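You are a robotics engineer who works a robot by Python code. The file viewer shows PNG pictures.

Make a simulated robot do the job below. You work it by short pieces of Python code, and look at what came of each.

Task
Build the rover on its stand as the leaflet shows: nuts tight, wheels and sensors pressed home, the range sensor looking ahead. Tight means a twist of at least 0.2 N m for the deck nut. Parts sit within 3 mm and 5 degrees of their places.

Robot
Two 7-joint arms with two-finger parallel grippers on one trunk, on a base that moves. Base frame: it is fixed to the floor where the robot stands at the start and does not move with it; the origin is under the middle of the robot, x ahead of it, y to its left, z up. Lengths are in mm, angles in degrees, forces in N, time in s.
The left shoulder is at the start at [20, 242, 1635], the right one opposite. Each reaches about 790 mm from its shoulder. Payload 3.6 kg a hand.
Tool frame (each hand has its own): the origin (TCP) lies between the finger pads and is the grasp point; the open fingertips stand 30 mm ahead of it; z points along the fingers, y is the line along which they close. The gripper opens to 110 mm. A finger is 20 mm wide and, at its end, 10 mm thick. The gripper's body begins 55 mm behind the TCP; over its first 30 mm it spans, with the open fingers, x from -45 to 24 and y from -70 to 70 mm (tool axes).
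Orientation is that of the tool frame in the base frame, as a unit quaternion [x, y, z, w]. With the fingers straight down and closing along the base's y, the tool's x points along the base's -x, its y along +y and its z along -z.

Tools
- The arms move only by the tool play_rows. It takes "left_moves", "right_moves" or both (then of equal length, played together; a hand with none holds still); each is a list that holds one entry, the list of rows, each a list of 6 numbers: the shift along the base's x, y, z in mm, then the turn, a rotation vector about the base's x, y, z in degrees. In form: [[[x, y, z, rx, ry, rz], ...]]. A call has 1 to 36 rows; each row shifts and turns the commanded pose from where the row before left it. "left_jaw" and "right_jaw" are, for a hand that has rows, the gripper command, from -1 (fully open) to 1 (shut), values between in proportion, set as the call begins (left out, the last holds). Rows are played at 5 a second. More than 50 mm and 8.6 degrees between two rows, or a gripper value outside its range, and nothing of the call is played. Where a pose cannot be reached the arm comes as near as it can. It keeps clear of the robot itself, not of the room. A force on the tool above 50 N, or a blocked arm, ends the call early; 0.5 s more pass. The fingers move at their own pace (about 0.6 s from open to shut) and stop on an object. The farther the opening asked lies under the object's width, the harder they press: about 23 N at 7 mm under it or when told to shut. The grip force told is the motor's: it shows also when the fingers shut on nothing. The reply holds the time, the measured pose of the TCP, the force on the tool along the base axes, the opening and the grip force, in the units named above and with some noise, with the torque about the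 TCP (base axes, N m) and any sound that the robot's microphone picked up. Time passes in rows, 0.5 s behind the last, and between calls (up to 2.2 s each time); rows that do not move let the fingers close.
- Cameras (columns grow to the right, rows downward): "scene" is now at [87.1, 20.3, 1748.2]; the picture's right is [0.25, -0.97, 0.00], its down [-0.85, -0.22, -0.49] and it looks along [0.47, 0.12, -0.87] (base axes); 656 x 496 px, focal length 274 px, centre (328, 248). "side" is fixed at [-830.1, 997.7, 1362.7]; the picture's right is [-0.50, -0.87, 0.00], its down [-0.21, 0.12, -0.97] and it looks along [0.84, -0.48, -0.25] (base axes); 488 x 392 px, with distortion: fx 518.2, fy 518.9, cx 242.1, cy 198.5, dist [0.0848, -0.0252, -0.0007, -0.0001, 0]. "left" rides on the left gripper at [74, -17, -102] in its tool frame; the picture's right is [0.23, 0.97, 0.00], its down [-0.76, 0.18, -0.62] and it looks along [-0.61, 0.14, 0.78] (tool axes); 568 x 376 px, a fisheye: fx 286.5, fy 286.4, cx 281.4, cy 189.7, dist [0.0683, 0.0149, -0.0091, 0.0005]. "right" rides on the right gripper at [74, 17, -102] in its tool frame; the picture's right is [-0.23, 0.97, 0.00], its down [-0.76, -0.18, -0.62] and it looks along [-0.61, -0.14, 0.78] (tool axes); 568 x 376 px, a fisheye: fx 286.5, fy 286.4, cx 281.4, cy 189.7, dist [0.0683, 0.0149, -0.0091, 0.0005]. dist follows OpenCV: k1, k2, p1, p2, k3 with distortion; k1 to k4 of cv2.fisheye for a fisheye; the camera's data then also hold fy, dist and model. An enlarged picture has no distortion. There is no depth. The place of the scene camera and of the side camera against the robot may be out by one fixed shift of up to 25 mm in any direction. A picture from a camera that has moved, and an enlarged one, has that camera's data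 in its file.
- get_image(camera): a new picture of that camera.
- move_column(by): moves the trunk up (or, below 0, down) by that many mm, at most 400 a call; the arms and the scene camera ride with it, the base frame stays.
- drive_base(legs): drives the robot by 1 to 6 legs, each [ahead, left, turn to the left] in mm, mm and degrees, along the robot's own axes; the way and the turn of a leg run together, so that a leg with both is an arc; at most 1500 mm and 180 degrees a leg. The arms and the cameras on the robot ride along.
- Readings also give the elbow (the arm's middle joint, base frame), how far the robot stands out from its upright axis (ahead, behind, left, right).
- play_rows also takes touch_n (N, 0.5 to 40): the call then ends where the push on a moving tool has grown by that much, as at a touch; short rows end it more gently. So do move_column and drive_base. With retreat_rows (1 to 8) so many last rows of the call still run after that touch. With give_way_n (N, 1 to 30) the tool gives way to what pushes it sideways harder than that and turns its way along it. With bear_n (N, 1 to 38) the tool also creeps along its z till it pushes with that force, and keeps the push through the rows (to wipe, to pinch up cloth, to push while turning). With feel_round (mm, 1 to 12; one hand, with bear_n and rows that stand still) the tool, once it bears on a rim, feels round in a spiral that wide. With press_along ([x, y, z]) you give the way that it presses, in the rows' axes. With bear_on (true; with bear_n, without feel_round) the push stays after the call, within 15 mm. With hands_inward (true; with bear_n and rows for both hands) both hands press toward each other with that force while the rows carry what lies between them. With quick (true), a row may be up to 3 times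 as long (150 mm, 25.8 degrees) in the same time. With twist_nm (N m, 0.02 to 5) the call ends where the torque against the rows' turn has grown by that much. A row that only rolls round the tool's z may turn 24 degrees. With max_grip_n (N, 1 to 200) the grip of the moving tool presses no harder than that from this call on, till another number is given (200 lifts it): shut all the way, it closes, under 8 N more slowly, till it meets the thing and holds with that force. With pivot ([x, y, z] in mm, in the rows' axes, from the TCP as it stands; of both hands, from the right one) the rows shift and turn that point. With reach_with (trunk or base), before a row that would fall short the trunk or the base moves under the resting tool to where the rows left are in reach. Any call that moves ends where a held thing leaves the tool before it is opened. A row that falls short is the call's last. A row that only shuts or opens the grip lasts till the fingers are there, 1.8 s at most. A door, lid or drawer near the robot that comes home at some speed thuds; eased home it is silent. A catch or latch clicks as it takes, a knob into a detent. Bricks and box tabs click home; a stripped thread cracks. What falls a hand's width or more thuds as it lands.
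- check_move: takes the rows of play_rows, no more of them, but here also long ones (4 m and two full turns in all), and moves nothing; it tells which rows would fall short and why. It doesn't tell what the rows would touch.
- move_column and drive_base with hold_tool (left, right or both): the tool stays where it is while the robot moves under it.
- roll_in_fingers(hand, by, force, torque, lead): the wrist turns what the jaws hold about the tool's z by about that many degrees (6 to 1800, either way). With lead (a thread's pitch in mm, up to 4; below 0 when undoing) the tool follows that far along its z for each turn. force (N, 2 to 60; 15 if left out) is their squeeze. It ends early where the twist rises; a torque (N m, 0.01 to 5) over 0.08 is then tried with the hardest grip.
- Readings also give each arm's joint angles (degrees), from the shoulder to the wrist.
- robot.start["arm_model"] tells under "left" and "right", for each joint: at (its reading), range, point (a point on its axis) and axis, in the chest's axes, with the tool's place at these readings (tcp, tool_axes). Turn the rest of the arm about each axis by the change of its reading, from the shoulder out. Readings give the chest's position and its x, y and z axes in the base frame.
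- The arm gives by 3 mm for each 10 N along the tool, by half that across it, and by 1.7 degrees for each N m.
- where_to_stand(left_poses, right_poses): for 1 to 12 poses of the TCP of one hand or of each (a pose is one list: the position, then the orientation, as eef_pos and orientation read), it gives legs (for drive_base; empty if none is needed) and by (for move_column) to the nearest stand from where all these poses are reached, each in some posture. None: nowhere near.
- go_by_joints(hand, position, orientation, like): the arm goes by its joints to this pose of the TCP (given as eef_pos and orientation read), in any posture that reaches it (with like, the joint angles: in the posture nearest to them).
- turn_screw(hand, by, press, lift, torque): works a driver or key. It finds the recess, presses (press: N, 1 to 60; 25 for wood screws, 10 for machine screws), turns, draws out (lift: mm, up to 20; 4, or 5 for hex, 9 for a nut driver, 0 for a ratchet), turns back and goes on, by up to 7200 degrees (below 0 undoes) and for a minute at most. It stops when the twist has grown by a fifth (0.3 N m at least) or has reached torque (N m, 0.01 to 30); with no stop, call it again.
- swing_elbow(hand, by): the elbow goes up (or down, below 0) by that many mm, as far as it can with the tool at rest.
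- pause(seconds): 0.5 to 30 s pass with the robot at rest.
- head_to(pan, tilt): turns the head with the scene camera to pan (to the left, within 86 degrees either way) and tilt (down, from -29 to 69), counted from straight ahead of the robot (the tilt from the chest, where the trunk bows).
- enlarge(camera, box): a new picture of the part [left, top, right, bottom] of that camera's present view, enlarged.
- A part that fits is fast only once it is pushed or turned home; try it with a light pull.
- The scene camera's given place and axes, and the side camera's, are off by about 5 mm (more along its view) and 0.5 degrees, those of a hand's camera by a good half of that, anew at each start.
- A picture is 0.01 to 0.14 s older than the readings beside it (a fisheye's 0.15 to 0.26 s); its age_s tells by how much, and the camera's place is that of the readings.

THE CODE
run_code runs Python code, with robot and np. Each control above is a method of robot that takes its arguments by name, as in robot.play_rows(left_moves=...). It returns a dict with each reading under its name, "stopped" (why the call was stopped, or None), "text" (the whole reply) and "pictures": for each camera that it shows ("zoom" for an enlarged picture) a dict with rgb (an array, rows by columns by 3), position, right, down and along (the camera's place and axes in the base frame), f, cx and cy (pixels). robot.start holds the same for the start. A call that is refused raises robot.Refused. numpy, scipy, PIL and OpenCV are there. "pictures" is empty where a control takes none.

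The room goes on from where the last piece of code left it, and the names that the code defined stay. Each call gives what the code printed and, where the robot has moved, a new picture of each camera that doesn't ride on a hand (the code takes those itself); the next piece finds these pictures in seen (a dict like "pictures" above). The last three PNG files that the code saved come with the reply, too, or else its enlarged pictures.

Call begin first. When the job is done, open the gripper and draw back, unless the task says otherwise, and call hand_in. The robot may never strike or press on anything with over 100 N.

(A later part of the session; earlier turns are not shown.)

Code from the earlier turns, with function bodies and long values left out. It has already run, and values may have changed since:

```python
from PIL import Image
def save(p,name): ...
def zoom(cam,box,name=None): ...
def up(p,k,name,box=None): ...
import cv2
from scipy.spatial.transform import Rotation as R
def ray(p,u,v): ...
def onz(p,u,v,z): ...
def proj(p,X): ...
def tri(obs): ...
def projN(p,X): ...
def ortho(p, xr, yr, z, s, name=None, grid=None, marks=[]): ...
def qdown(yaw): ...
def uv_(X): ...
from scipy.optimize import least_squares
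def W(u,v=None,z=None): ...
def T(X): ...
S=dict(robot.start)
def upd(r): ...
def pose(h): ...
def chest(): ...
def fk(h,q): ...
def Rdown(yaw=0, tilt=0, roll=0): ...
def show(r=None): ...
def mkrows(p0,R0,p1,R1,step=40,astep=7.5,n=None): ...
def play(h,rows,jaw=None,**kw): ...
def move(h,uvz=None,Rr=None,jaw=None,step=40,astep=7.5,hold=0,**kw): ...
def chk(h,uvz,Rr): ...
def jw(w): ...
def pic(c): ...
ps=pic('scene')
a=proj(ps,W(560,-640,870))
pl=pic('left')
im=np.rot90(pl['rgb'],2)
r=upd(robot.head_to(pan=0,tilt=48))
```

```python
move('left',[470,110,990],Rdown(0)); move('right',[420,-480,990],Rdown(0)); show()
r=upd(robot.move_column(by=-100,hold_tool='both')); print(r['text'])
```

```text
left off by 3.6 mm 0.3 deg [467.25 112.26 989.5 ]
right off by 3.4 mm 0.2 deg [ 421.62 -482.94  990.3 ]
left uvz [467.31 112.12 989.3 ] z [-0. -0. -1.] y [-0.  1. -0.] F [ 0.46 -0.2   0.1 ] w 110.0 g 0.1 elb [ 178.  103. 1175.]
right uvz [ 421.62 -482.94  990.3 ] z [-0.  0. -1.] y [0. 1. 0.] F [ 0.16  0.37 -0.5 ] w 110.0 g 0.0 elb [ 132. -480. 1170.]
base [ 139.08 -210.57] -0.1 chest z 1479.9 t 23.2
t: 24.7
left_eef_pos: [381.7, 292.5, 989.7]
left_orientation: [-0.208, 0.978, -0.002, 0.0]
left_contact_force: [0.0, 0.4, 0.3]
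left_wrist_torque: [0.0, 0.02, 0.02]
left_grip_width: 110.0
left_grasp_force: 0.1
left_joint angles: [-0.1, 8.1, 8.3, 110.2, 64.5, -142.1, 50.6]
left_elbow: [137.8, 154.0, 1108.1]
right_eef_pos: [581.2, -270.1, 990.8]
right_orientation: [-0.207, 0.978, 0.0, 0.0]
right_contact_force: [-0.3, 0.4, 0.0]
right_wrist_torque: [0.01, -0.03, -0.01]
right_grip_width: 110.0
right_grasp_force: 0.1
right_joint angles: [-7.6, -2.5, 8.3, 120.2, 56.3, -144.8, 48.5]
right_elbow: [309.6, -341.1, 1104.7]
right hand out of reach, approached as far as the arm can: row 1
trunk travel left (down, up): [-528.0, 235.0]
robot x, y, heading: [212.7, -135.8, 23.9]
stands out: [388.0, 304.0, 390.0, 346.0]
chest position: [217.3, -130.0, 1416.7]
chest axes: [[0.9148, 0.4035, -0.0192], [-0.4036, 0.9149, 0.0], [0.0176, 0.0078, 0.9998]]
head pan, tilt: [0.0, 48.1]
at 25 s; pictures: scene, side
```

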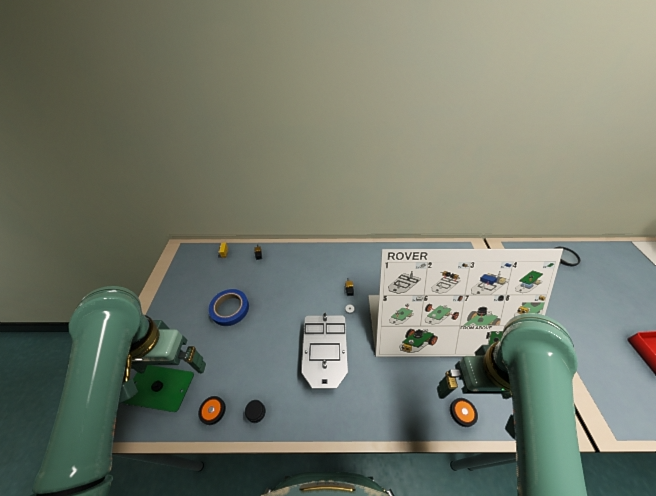

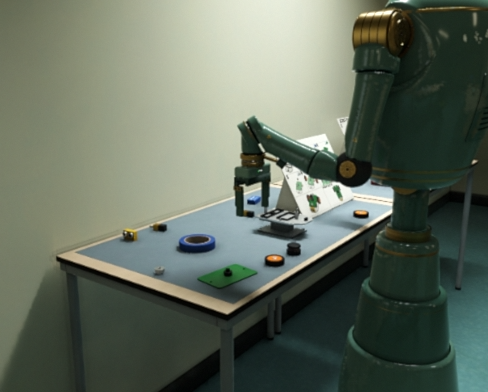

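```python
r=upd(robot.swing_elbow(hand='left',by=120)); show(r); print(S['left_joint angles'])
r=upd(robot.swing_elbow(hand='right',by=120)); show(r); print(S['right_joint angles'])
r=upd(robot.move_column(by=-100,hold_tool='both')); print(r['text'])
```

```text
left uvz [466.69 111.96 989.4 ] z [ 0.  0. -1.] y [-0.  1.  0.] F [ 0.17  0.14 -0.3 ] w 110.0 g 0.1 elb [ 234.  274. 1226.]
right uvz [ 420.76 -483.65  991.3 ] z [ 0.  0. -1.] y [0. 1. 0.] F [ 0.92  0.35 -0.5 ] w 110.0 g 0.1 elb [ 145. -436. 1102.]
base [ 139.08 -210.57] -0.1 chest z 1415.7 t 26.5
[14.1, 53.9, -39.1, 110.6, 80.8, -101.6, 71.1]
left uvz [467.32 111.9  989.2 ] z [ 0. -0. -1.] y [-0.  1. -0.] F [ 0.29 -0.57  0.3 ] w 110.0 g 0.0 elb [ 234.  274. 1226.]
right uvz [ 420.56 -483.35  991.5 ] z [-0. -0. -1.] y [ 0.  1. -0.] F [0.66 0.25 0.7 ] w 110.0 g 0.1 elb [ 216. -685. 1215.]
base [ 139.08 -210.57] -0.1 chest z 1415.2 t 28.4
[9.9, 52.5, -41.6, 120.6, 77.1, -106.0, 82.4]
t: 30.6
left_eef_pos: [382.3, 292.8, 989.9]
left_orientation: [-0.208, 0.978, -0.001, 0.001]
left_contact_force: [0.7, -0.4, 0.1]
left_wrist_torque: [0.0, -0.01, 0.0]
left_grip_width: 110.0
left_grasp_force: 0.0
left_joint angles: [23.7, 64.3, -37.2, 125.6, 99.5, -113.3, 85.1]
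left_elbow: [108.0, 387.2, 1179.6]
right_eef_pos: [581.0, -270.8, 991.8]
right_orientation: [-0.207, 0.978, 0.0, 0.0]
right_contact_force: [-0.2, -0.8, -1.2]
right_wrist_torque: [0.0, -0.02, 0.01]
right_grip_width: 110.0
right_grasp_force: 0.1
right_joint angles: [21.6, 62.1, -40.5, 136.4, 98.0, -118.7, 98.8]
right_elbow: [519.0, -552.7, 1166.0]
trunk travel left (down, up): [-428.0, 335.0]
robot x, y, heading: [212.7, -135.8, 23.9]
stands out: [382.0, 304.0, 592.0, 582.0]
chest position: [230.0, -123.4, 1313.0]
chest axes: [[0.9134, 0.4029, -0.058], [-0.4036, 0.9149, 0.0], [0.053, 0.0234, 0.9983]]
head pan, tilt: [0.0, 48.1]
at 31 s; pictures: scene, side
```

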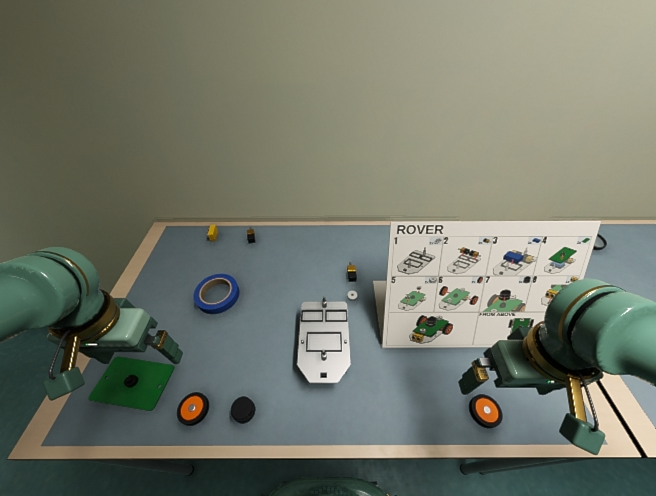

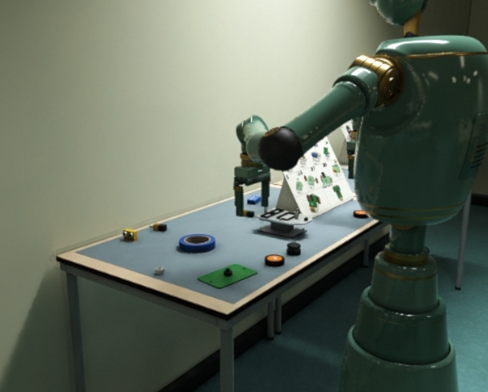

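```python
def go(h,uvz=None,Rr=None,tol=0.8,n=2,**kw):
    p0,R0=pose(h); uvz=T(p0) if uvz is None else np.array(uvz,float); Rr=R0 if Rr is None else Rr
    p0,R0=pose(h); r=play(h,mkrows(p0,R0,W(uvz),Rr,kw.pop('step',40),kw.pop('astep',7.5))+[[0]*6],**kw)
    for i in range(n):
        if r['stopped']: break
        p,Rq=pose(h); e=np.linalg.norm(T(p)-uvz); ea=(Rq*Rr.inv()).magnitude()*57.3
        if (e<tol and ea<0.3) or e>12: break
        r=play(h,mkrows(p,Rq,W(uvz),Rr)+[[0]*6],**{k:v for k,v in kw.items() if k!='jaw'})
    p,Rq=pose(h); e=np.linalg.norm(T(p)-uvz); ea=(Rq*Rr.inv()).magnitude()*57.3
    if e>1.5 or ea>0.8: print(f'{h} off by {e:.1f} mm {ea:.1f} deg', T(p), [l for l in r['text'].split('\n') if ':' not in l[:32] or 'reach' in l])
    return r
def flip(p,name,k=2):
    im=np.rot90(np.asarray(p['rgb']),2).astype('uint8'); Image.fromarray(im).resize((int(im.shape[1]*k),int(im.shape[0]*k)),Image.BICUBIC).save(name)
go('left',[480,-190,1000],Rdown(0)); show()
pl=pic('left'); flip(pl,'a.png')
a=proj(pl,W(530,-198,875)); print(a)
z=zoom('left',[a[0]-150,max(0,a[1]-120),a[0]+150,a[1]+80]); flip(z,'b.png'); print({k:v for k,v in z.items() if k!='rgb'},z['rgb'].shape)
```

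```text
left uvz [ 479.87 -189.35  999.9 ] z [ 0.  0. -1.] y [-0.  1.  0.] F [ 0.37 -0.16  0.  ] w 110.0 g 0.1 elb [ 423.   86. 1123.]
right uvz [ 420.63 -483.7   991.1 ] z [ 0.  0. -1.] y [0. 1. 0.] F [0.39 0.38 0.  ] w 110.0 g 0.1 elb [ 249. -716. 1166.]
base [ 139.08 -210.57] -0.1 chest z 1312.9 t 33.9
[257.76 136.47]
{'position': array([ 454.7,  -21.9, 1104.6]), 'right': array([-0.6,  0.8,  0. ]), 'down': array([0.62, 0.47, 0.62]), 'along': array([ 0.5 ,  0.38, -0.78]), 'f': 447.0, 'cx': 335.7, 'cy': 429.3, 'age_s': 0.236} (568, 568, 3)
at 34 s; pictures: scene, side, a.png, b.png
```

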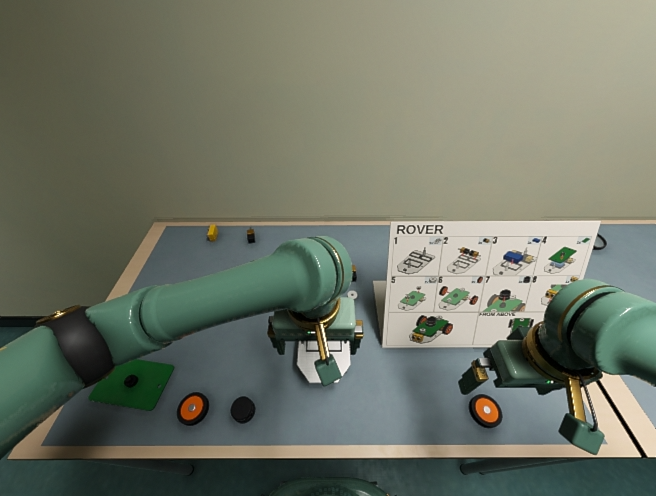

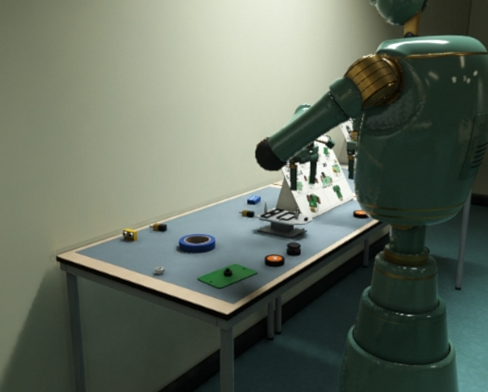

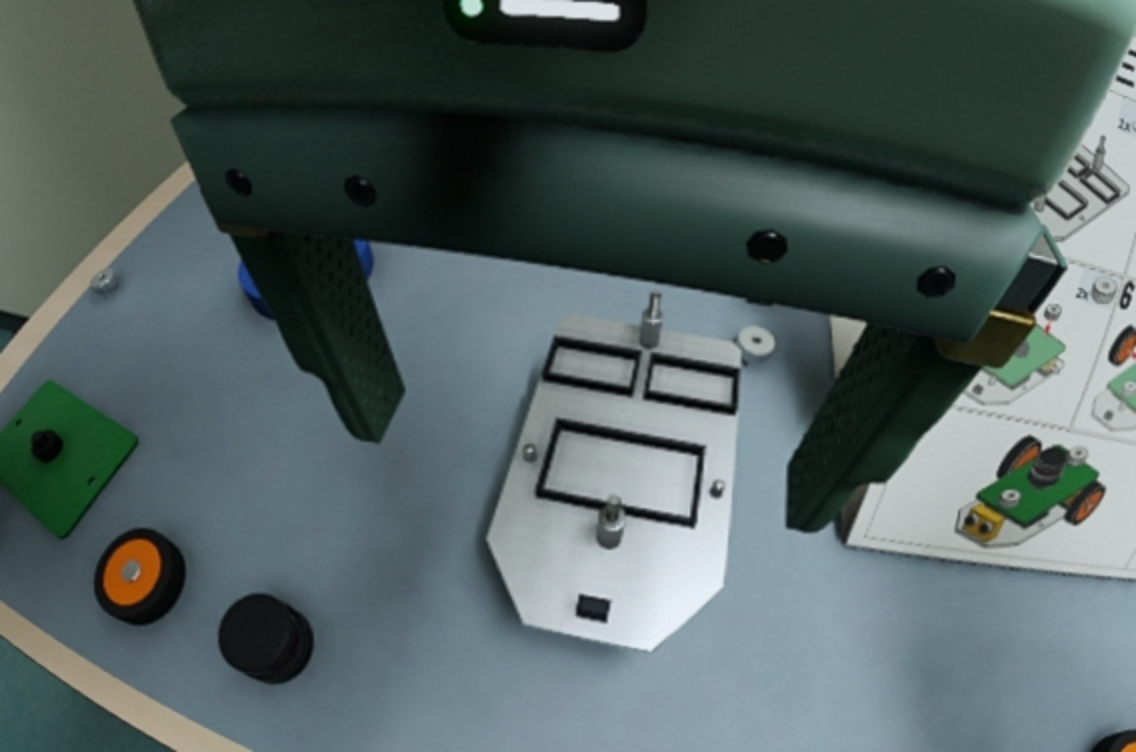

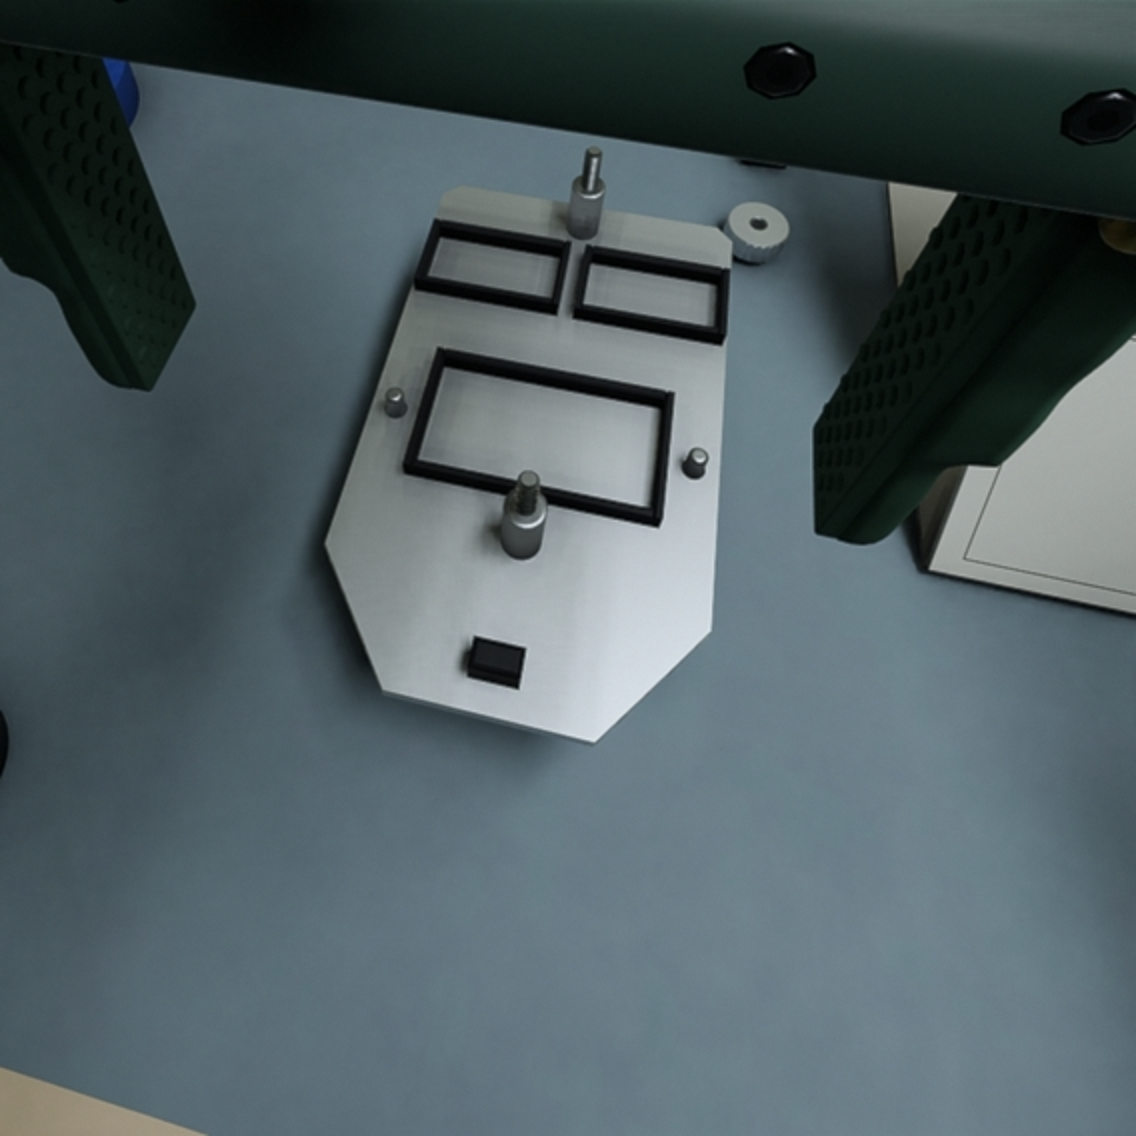

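```python
def look(h,uvz,half=48):
    # enlarged picture round a table-frame point
    p=pic(h) if h in('left','right') else pic(h)
    a=projN(corr(h,p),W(uvz)); H,Wd=p['rgb'].shape[:2]
    x=np.clip(a[0],half,Wd-half); y=np.clip(a[1],half,H-half)
    z=zoom(h,[x-half,y-half,x+half,y+half]); z=dict(z); z['cam']=h; z['tool']=pose(h) if h in('left','right') else None
    return z
CAL={}
def corr(h,p):
    if h not in CAL or p.get('corrected'): return p
    d=CAL[h]; q=dict(p); A=np.array([p['right'],p['down'],p['along']]).T
    q['position']=np.array(p['position'])+A@d[:3]; B=A@R.from_rotvec(d[3:6],degrees=True).as_matrix()
    q['right'],q['down'],q['along']=B.T; q['corrected']=True
    return q
cal={'left':[],'right':[]}
def calrun(h,tgt,specs):
    for yaw,tilt,roll,off in specs:
        Rr=Rdown(yaw,tilt,roll); P=np.array(tgt)-T(Rr.apply(off))
        t=chk(h,P,Rr)
        if 'every row' not in t: print('skip',yaw,tilt,roll,t[:100]); continue
        r=play(h,mkrows(*pose(h),W(P),Rr)+[[0]*6]*3)
        if r['stopped']: break
        z=look(h,tgt,60); cal[h].append(z); print(yaw,tilt,roll,T(pose(h)[0]),'elbow',T(S[h+'_elbow']).round(0),S[h+'_joint angles'])
go('left',[420,20,1000],Rdown(0))
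calrun('left',[402,64,826],[(0,0,0,[0,0,110]),(0,0,0,[40,0,160]),(-45,0,0,[0,20,100]),(-90,0,0,[10,-20,100]),(-135,0,0,[0,0,110]),(-90,25,0,[0,0,110]),(-45,-20,0,[-30,0,150]),(0,0,-25,[0,0,110]),(0,20,0,[20,0,110]),(45,0,0,[0,-20,100]),(80,0,0,[20,20,120]),(0,-25,0,[0,0,110]),(0,0,20,[0,0,110]),(0,0,0,[-50,0,170])])
def sheet(ims,name,cols=5,sz=230):
    rows=(len(ims)+cols-1)//cols; out=np.zeros((rows*sz,cols*sz,3),'uint8')
    for i,im in enumerate(ims): out[i//cols*sz:i//cols*sz+sz,i%cols*sz:i%cols*sz+sz]=cv2.resize(np.ascontiguousarray(im).astype('uint8'),(sz,sz),interpolation=cv2.INTER_AREA)
    Image.fromarray(out).save(name)
sheet([z['rgb'] for z in cal['left']],'a.png')
```

```text
left off by 1.8 mm 0.1 deg [ 418.56   19.11 1000.7 ] ["left joints allow a turn about the tool's z of: [300.0, -60.0]"]
0 0 0 [402.07  63.45 938.8 ] elbow [ 235.  301. 1154.] [15.8, 61.9, -46.6, 133.7, 82.8, -107.4, 93.4]
0 0 0 [440.97  63.54 984.4 ] elbow [ 271.  295. 1169.] [27.7, 60.7, -46.3, 132.2, 97.3, -116.7, 97.5]
-45 0 0 [388.24  47.39 925.9 ] elbow [ 234.  289. 1144.] [14.9, 59.3, -49.6, 134.3, 79.3, -108.6, 51.5]
-90 0 0 [424.02  58.17 924.8 ] elbow [ 248.  288. 1144.] [19.8, 58.3, -49.4, 128.2, 82.6, -107.0, 1.7]
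-135 0 0 [400.99  62.51 934.9 ] elbow [ 242.  304. 1164.] [19.6, 63.4, -51.8, 133.3, 81.7, -103.6, -41.9]
-90 25 0 [401.14 111.04 928.5 ] elbow [ 203.  338. 1248.] [4.3, 81.7, -41.6, 121.6, 97.6, -54.8, -46.9]
-45 -20 0 [417.75  47.05 977.3 ] elbow [ 340.  263. 1171.] [49.4, 52.0, -72.7, 125.6, 119.9, -138.3, 79.1]
0 0 -25 [402.58 110.07 923.1 ] elbow [ 203.  339. 1247.] [3.1, 80.5, -40.1, 120.9, 97.4, -55.8, 43.0]
0 20 0 [383.76  63.39 937.1 ] elbow [ 184.  312. 1169.] [-3.3, 66.7, -43.8, 143.4, 44.0, -90.5, 95.1]
45 0 0 [386.87  79.96 925.9 ] elbow [ 200.  300. 1150.] [3.1, 61.5, -36.4, 133.9, 78.4, -106.2, 133.5]
80 0 0 [425.51  80.71 946.9 ] elbow [ 228.  291. 1140.] [10.3, 58.5, -34.2, 130.3, 87.4, -113.2, 168.4]
0 -25 0 [448.68  62.18 923.6 ] elbow [ 302.  241. 1115.] [30.4, 45.7, -47.6, 104.8, 120.3, -138.4, 98.6]
0 0 20 [400.96  26.29 930.2 ] elbow [ 308.  237. 1113.] [33.7, 45.5, -71.1, 129.5, 97.5, -148.1, 134.6]
skip 0 0 0 left hand would fall short: row 1 (row 1: joint 4 at its end (1 is at the shoulder); short by 31.0 m
at 63 s; pictures: scene, side, a.png
```

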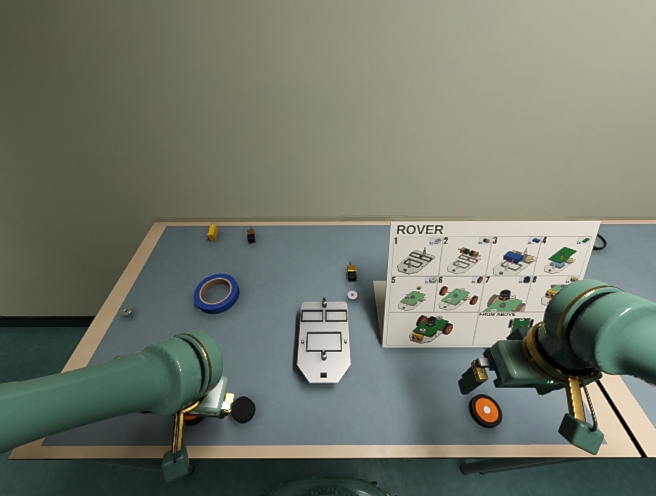

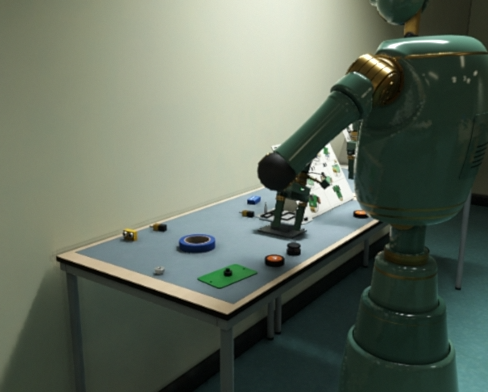

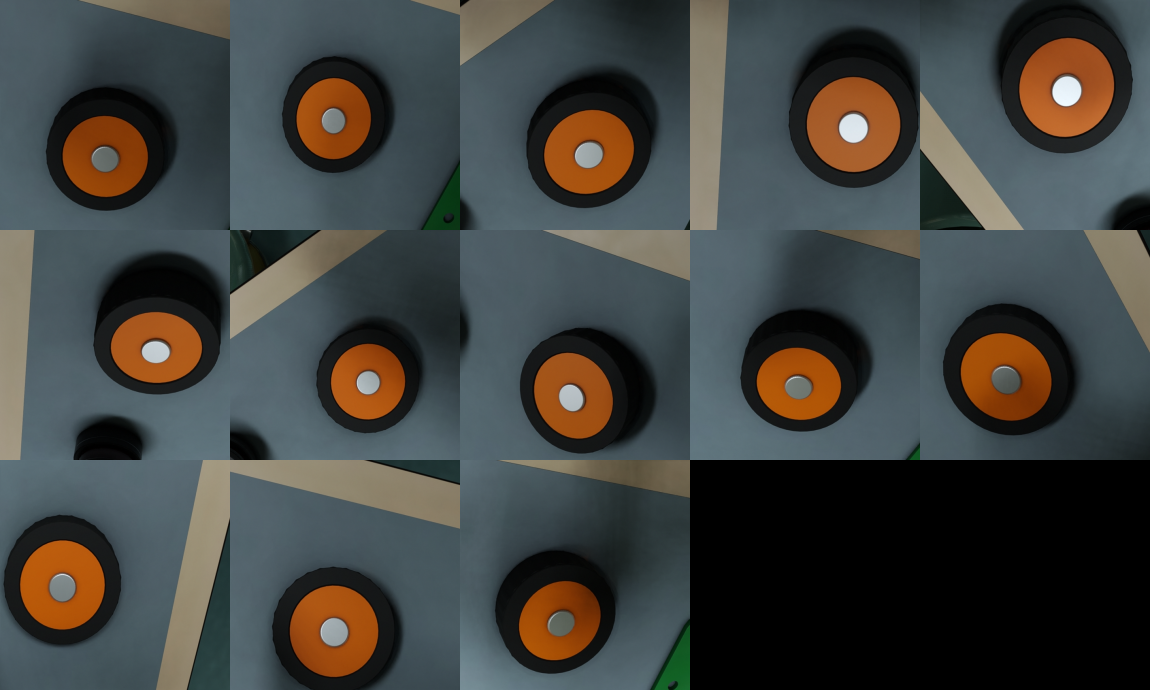

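```python
def orange_edge(z):
    im=np.asarray(z['rgb']).astype(float); sc=cv2.GaussianBlur(im[...,0]-im[...,2],(0,0),0.8)
    m=((sc>45)&(im[...,0]>1.45*im[...,1])).astype('uint8')
    cs,_=cv2.findContours(m,cv2.RETR_EXTERNAL,cv2.CHAIN_APPROX_NONE); c=max(cs,key=cv2.contourArea)[:,0].astype(float)
    (cx,cy),(a,b),an=cv2.fitEllipse(c.astype('float32')); pts=[]
    from scipy.ndimage import map_coordinates
    for t in np.linspace(0,2*np.pi,48,endpoint=False):
        e=np.array([a/2*np.cos(t),b/2*np.sin(t)]); ca,sa=np.cos(np.radians(an)),np.sin(np.radians(an)); e=np.array([ca*e[0]-sa*e[1],sa*e[0]+ca*e[1]])
        n=e/np.linalg.norm(e); s=np.linspace(-6,6,49); P=np.array([cx,cy])+e+s[:,None]*n
        v=map_coordinates(sc,[P[:,1],P[:,0]],order=1); hi,lo=v[:6].mean(),v[-6:].mean(); k=np.argmax(v<(hi+lo)/2)
        if k>0: f=(v[k-1]-(hi+lo)/2)/(v[k-1]-v[k]); pts.append(P[k-1]+f*(P[k]-P[k-1]))
    return np.array(pts)
def rays(p,pts):
    pts=np.asarray(pts,float); d=np.array(p['along'])[None]+((pts[:,0]-p['cx'])/p['f'])[:,None]*np.array(p['right'])+((pts[:,1]-p['cy'])/p['f'])[:,None]*np.array(p['down'])
    return np.array(p['position']),d
def applyd(p,d):
    q=dict(p); A=np.array([p['right'],p['down'],p['along']]).T
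    q['position']=np.array(p['position'])+A@d[:3]; B=A@R.from_rotvec(d[3:6],degrees=True).as_matrix()
    q['right'],q['down'],q['along']=B.T; return q
def fitcal(zs,c0):
    E=[orange_edge(z) for z in zs]
    def res(x,per=False):
        out=[]
        for z,e in zip(zs,E):
            o,d=rays(applyd(z,x[:6]),e); P=o+d*((x[8]-o[2])/d[:,2])[:,None]; dd=P[:,:2]-x[6:8]; rr=np.linalg.norm(dd,axis=1)-x[9]
            out.append(rr if not per else np.r_[2*(rr[:,None]*dd/np.linalg.norm(dd,axis=1)[:,None]).mean(0),rr.mean()])
        if per: return np.array(out)
        return np.r_[np.concatenate(out)/5/0.3,x[:3]/3,x[3:6]/0.3]
    s=least_squares(res,np.r_[np.zeros(6),W(c0),20]); C=np.linalg.inv(s.jac.T@s.jac)
    print('cal',s.x[:6],'centre',T(s.x[6:9]),'r',s.x[9],'sd',np.sqrt(np.diag(C))); print(res(s.x,True).T)
    return s.x
xl=fitcal(cal['left'],[402,64,826])
```

```text
cal [ 3.41 -0.64 -2.97 -0.17 -0.37  0.06] centre [422.35  66.28 818.58] r 20.72904192756489 sd [0.85 0.84 0.97 0.19 0.2  0.18 0.14 0.13 0.33 0.11]
[[-0.95  0.08  0.46  0.01 -0.14 -0.31  0.21  1.27 -0.76 -0.99 -0.04  0.03
   1.15]
 [-1.27 -0.71 -0.25  0.26  0.35 -0.47  1.16  0.51  0.51 -0.01  0.04 -0.19
   0.06]
 [-0.04  0.05  0.01  0.05  0.06 -0.1   0.07  0.02  0.02 -0.01  0.01 -0.01
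  -0.14]]
at 63 s; pictures: none, as the robot has not moved
```

```python
CAL['left']=xl[:6]
def disc(z,h,zz):
    o,d=rays(corr(h,z),orange_edge(z)); P=o+d*((zz-o[2])/d[:,2])[:,None]
    A=np.c_[2*P[:,:2],np.ones(len(P))]; s=np.linalg.lstsq(A,(P[:,:2]**2).sum(1),rcond=None)[0]
    return T([s[0],s[1],zz]),np.sqrt(s[2]+s[0]**2+s[1]**2)
for i in range(6):
    z=look('left',[422,66,818.6],60); print(disc(z,'left',818.6),T(z['position']),np.round(np.array(z['along'])*1000,1),T(pose('left')[0]),S['t'])
    if i>2: upd(robot.pause(seconds=0.5))
```

```text
(array([423.4 ,  65.84, 818.6 ]), np.float64(20.58494408957533)) [ 328.58  -22.93 1020.3 ] [ 394.8  614.1 -683.4] [400.96  26.29 930.2 ] 63.0
(array([423.4 ,  65.84, 818.6 ]), np.float64(20.585558965452567)) [ 328.58  -22.93 1020.3 ] [ 394.8  614.1 -683.4] [400.96  26.29 930.2 ] 63.0
(array([423.4 ,  65.84, 818.6 ]), np.float64(20.587806564675045)) [ 328.58  -22.93 1020.3 ] [ 394.8  614.1 -683.4] [400.96  26.29 930.2 ] 63.0
(array([423.4 ,  65.84, 818.6 ]), np.float64(20.587355199405557)) [ 328.58  -22.93 1020.3 ] [ 394.8  614.1 -683.4] [400.96  26.29 930.2 ] 63.0
(array([423.16,  65.71, 818.6 ]), np.float64(20.592712257057)) [ 328.76  -23.01 1020.5 ] [ 394.3  613.3 -684.4] [401.01  26.16 930.2 ] 63.5
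(array([423.2 ,  65.81, 818.6 ]), np.float64(20.593742592061233)) [ 328.76  -23.01 1020.5 ] [ 394.3  613.2 -684.5] [400.97  26.07 930.2 ] 64.0
at 65 s; pictures: scene, side, 122_zoom.png, 125_zoom.png, 128_zoom.png
```

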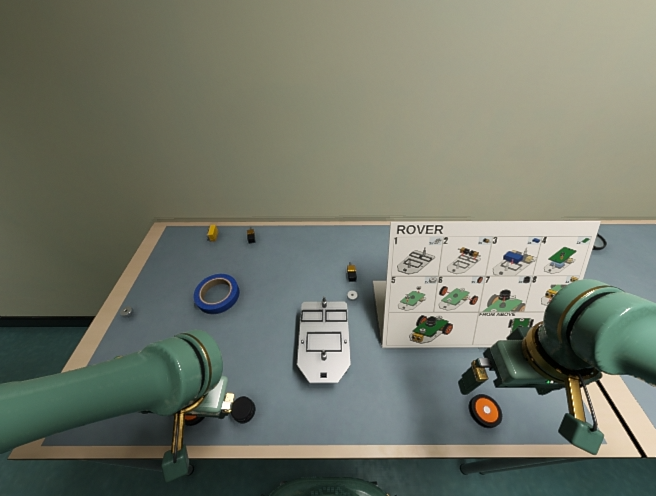

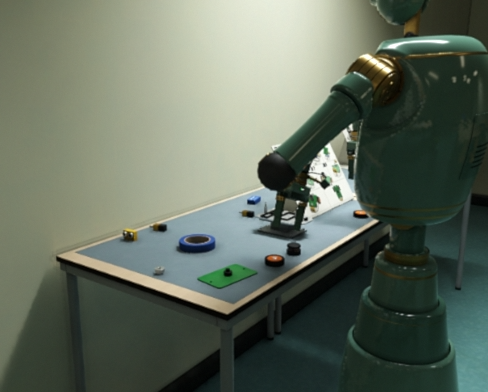

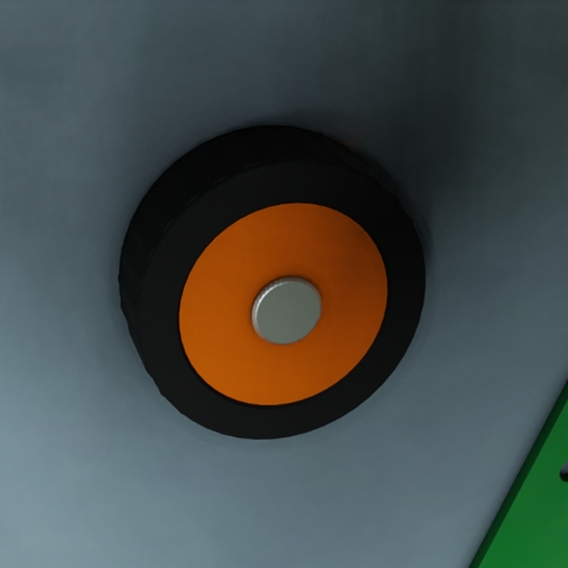

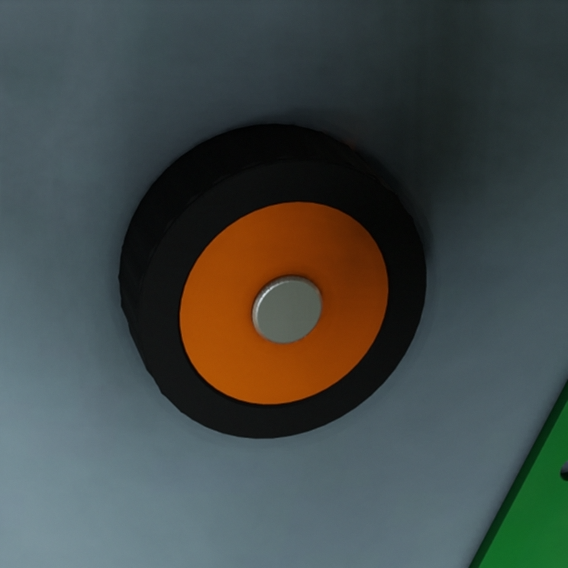

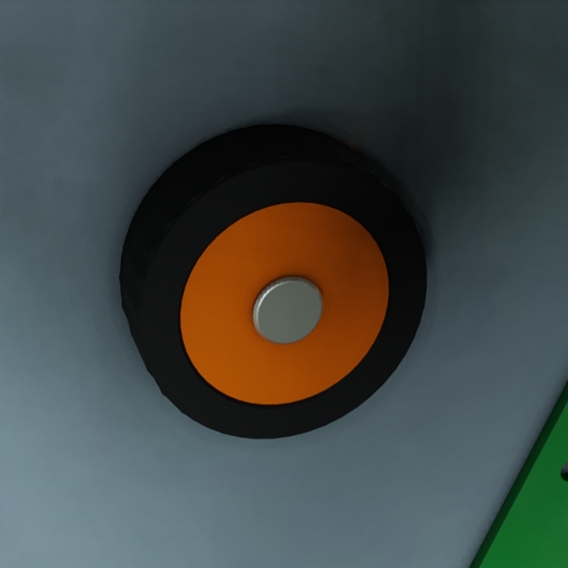

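```python
go('left',[470,40,980],Rdown(0))
calrun('right',[429,-547,818.6],[(0,0,0,[0,0,110]),(0,0,0,[30,0,160]),(45,0,0,[0,-20,100]),(90,0,0,[10,20,100]),(125,0,0,[0,0,110]),(90,25,0,[0,0,110]),(45,0,15,[-20,0,140]),(0,0,25,[0,0,110]),(0,15,0,[20,0,110]),(-45,0,0,[0,20,100]),(-70,0,0,[20,-20,120]),(0,-12,0,[-10,0,100]),(0,0,-20,[0,0,110]),(0,0,0,[-20,0,130])])
sheet([z['rgb'] for z in cal['right']],'a.png')
xr=fitcal(cal['right'],[429,-547,818.6]); CAL['right']=xr[:6]
```

```text
0 0 0 [ 429.96 -547.08  927.8 ] elbow [ 214. -731. 1177.] [7.8, 66.5, -34.0, 124.0, 84.1, -97.9, 74.7]
0 0 0 [ 459.09 -544.83  978.2 ] elbow [ 238. -731. 1188.] [18.8, 66.7, -34.5, 124.7, 96.5, -108.4, 79.3]
45 0 0 [ 416.22 -535.16  919.2 ] elbow [ 206. -727. 1172.] [6.1, 65.7, -35.4, 125.9, 80.7, -97.2, 31.7]
90 0 0 [ 447.04 -537.72  917.3 ] elbow [ 228. -716. 1159.] [12.8, 62.5, -37.3, 120.5, 84.1, -100.8, -14.7]
125 0 0 [ 428.59 -547.67  930.9 ] elbow [ 214. -734. 1188.] [10.4, 68.8, -37.4, 124.7, 84.3, -95.4, -49.9]
90 25 0 [ 430.1  -594.21  917.7 ] elbow [ 191. -750. 1236.] [-4.6, 78.0, -25.9, 106.2, 112.6, -64.5, -64.0]
45 0 15 [ 440.53 -585.28  954.4 ] elbow [ 228. -740. 1216.] [17.2, 73.4, -36.7, 111.7, 110.4, -96.2, 12.9]
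0 0 25 [ 430.17 -593.8   920.  ] elbow [ 202. -754. 1248.] [2.2, 80.7, -34.7, 107.0, 113.0, -61.0, 25.9]
0 15 0 [ 417.71 -546.55  929.8 ] elbow [ 195. -750. 1223.] [0.2, 76.8, -38.7, 132.7, 57.6, -74.2, 79.3]
-45 0 0 [ 416.13 -562.15  918.6 ] elbow [ 203. -740. 1198.] [4.5, 70.8, -34.7, 124.0, 80.8, -90.0, 116.6]
-70 0 0 [ 454.93 -557.87  937.6 ] elbow [ 225. -730. 1176.] [13.8, 66.1, -35.1, 120.0, 88.8, -100.1, 142.2]
0 -12 0 [ 440.06 -546.76  918.  ] elbow [ 248. -710. 1156.] [19.5, 60.1, -40.5, 113.0, 100.1, -113.8, 77.0]
0 0 -20 [ 429.46 -509.09  922.3 ] elbow [ 267. -682. 1124.] [24.1, 52.8, -55.6, 125.4, 85.9, -135.4, 109.2]
0 0 0 [ 407.62 -548.08  947.9 ] elbow [ 208. -743. 1215.] [8.3, 74.1, -36.9, 130.4, 84.6, -93.5, 77.8]
cal [ 2.15  1.52 -3.47  0.47 -0.39  0.18] centre [ 420.26 -521.61  814.91] r 20.96328803287462 sd [0.81 0.78 1.07 0.18 0.2  0.19 0.17 0.17 0.38 0.11]
[[ 0.01 -0.    1.55  0.05 -0.42 -0.06  1.51 -0.36  0.23  0.19 -0.18 -1.44
  -0.28 -0.8 ]
 [-0.93  1.29  1.46 -0.4  -0.36 -0.79  0.41  0.91 -0.36  0.35 -0.92 -0.53
   0.06 -0.19]
 [ 0.09  0.04  0.11 -0.06  0.03 -0.12 -0.06  0.12 -0.07  0.04 -0.09  0.07
  -0.08 -0.02]]
at 92 s; pictures: scene, side, a.png
```

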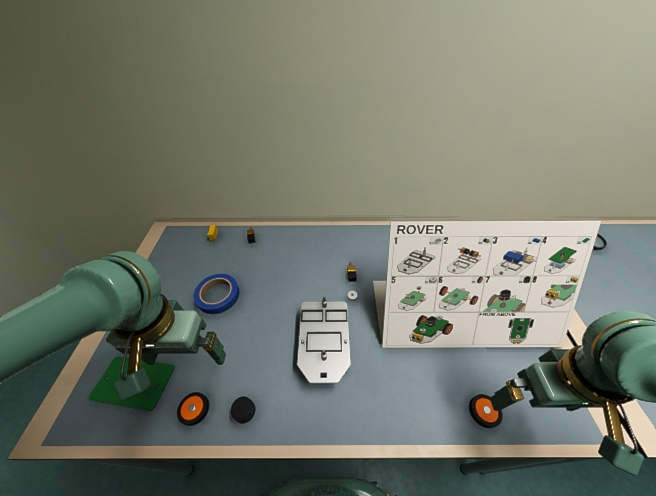

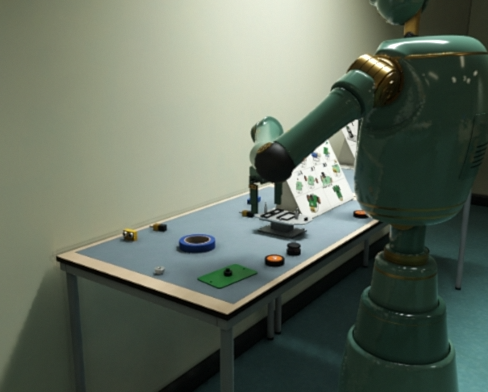

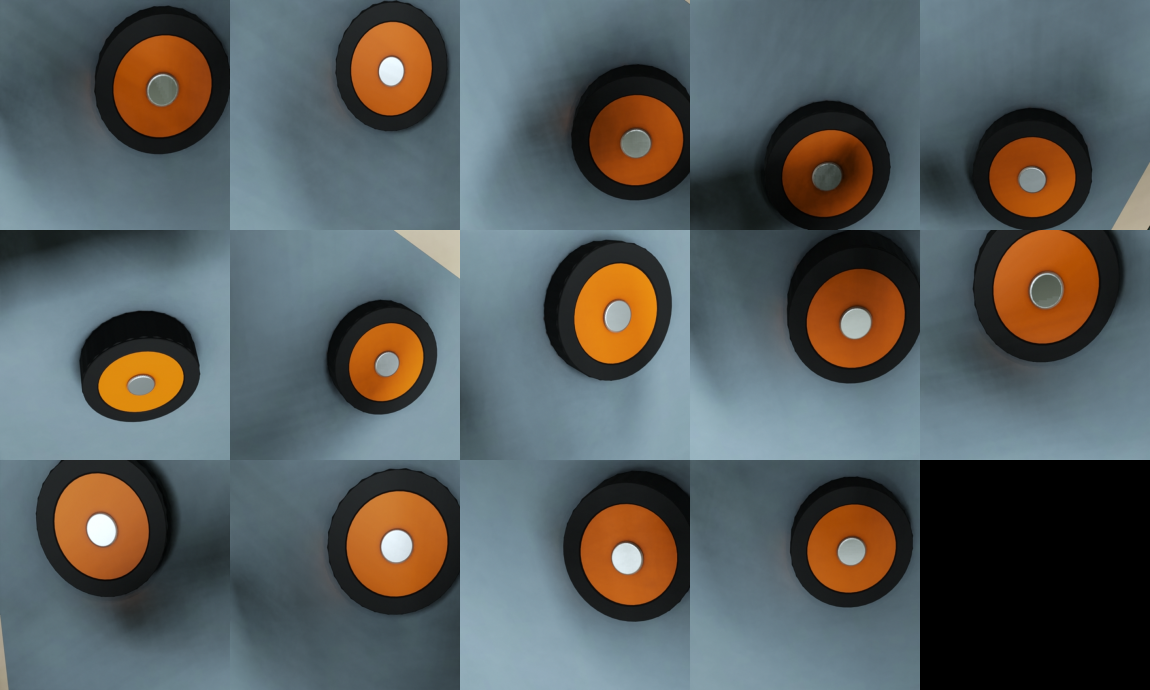

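```python
def toolcam(h,z):
    # the corrected camera of picture z, in the tool frame (from the given mount, so no arm error enters)
    sg=-1 if h=='left' else 1
    q=corr(h,z); P,Rr=z['tool']; o=dict(q)
    A0=np.array([z['right'],z['down'],z['along']]).T
    B=MOUNT[h][1]@A0.T   # world->tool rotation
    o['position']=MOUNT[h][0]+B@(np.array(q['position'])-np.array(z['position']))
    for k in('right','down','along'): o[k]=B@np.array(q[k])
    o['corrected']=True
    return o
MOUNT={}
for h in cal:
    ts=[z['tool'][1].inv().apply(np.array(z['position'])-z['tool'][0]) for z in cal[h]]
    Rs=R.from_matrix([z['tool'][1].inv().as_matrix()@np.array([z['right'],z['down'],z['along']]).T for z in cal[h]])
    MOUNT[h]=(np.mean(ts,0),Rs.mean().as_matrix()); print(h,MOUNT[h][0],np.std(ts,0),MOUNT[h][1].T)
def lookt(h,xyz,half=48):
    P,Rr=pose(h); return look(h,T(P+Rr.apply(xyz)),half)
def draw(z,cam,segs=(),pts=(),name=None,k=2,rot=True,gain=1.0):
    im=np.clip(255*(np.asarray(z['rgb'])/255.)**(1/gain),0,255).astype('uint8'); im=cv2.resize(im,None,fx=k,fy=k,interpolation=cv2.INTER_CUBIC)
    f=lambda X: tuple(np.round(((projN(cam,np.array(X,float))+.5)*k-.5)*16).astype(int).tolist())
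    for s in segs:
        for a,b in zip(s[:-1],s[1:]): cv2.line(im,f(a),f(b),(255,40,40),1,cv2.LINE_AA,4)
    for a in pts: cv2.circle(im,f(a),32,(255,255,0),-1,cv2.LINE_AA,4)
    if rot: im=np.ascontiguousarray(np.rot90(im,2))
    if name: Image.fromarray(im).save(name)
    return im
fz=[]
for i,w in enumerate((70,36,6)):
    play('left',[[0]*6]*4,jaw=jw(w)); z=lookt('left',[0,0,10],85 if w>50 else 60); w=S['left_grip_width']; fz.append((w,z)); print(w)
    segs=[[[-10,s*w/2,-20],[-10,s*w/2,30],[10,s*w/2,30],[10,s*w/2,-20]] for s in(-1,1)]
    draw(z,toolcam('left',z),segs,[[0,0,0],[0,0,30]],'abc'[i]+'.png',gain=1.8)
```

```text
left [  73.62  -16.75 -103.16] [0.84 0.95 0.98] [[ 0.23  0.97 -0.  ]
 [-0.76  0.18 -0.62]
 [-0.61  0.14  0.78]]
right [  73.2    17.63 -101.8 ] [1.05 0.85 0.67] [[-0.23  0.97  0.  ]
 [-0.76 -0.18 -0.62]
 [-0.61 -0.14  0.78]]
70.0
36.1
6.2
at 95 s; pictures: scene, side, a.png, b.png, c.png
```

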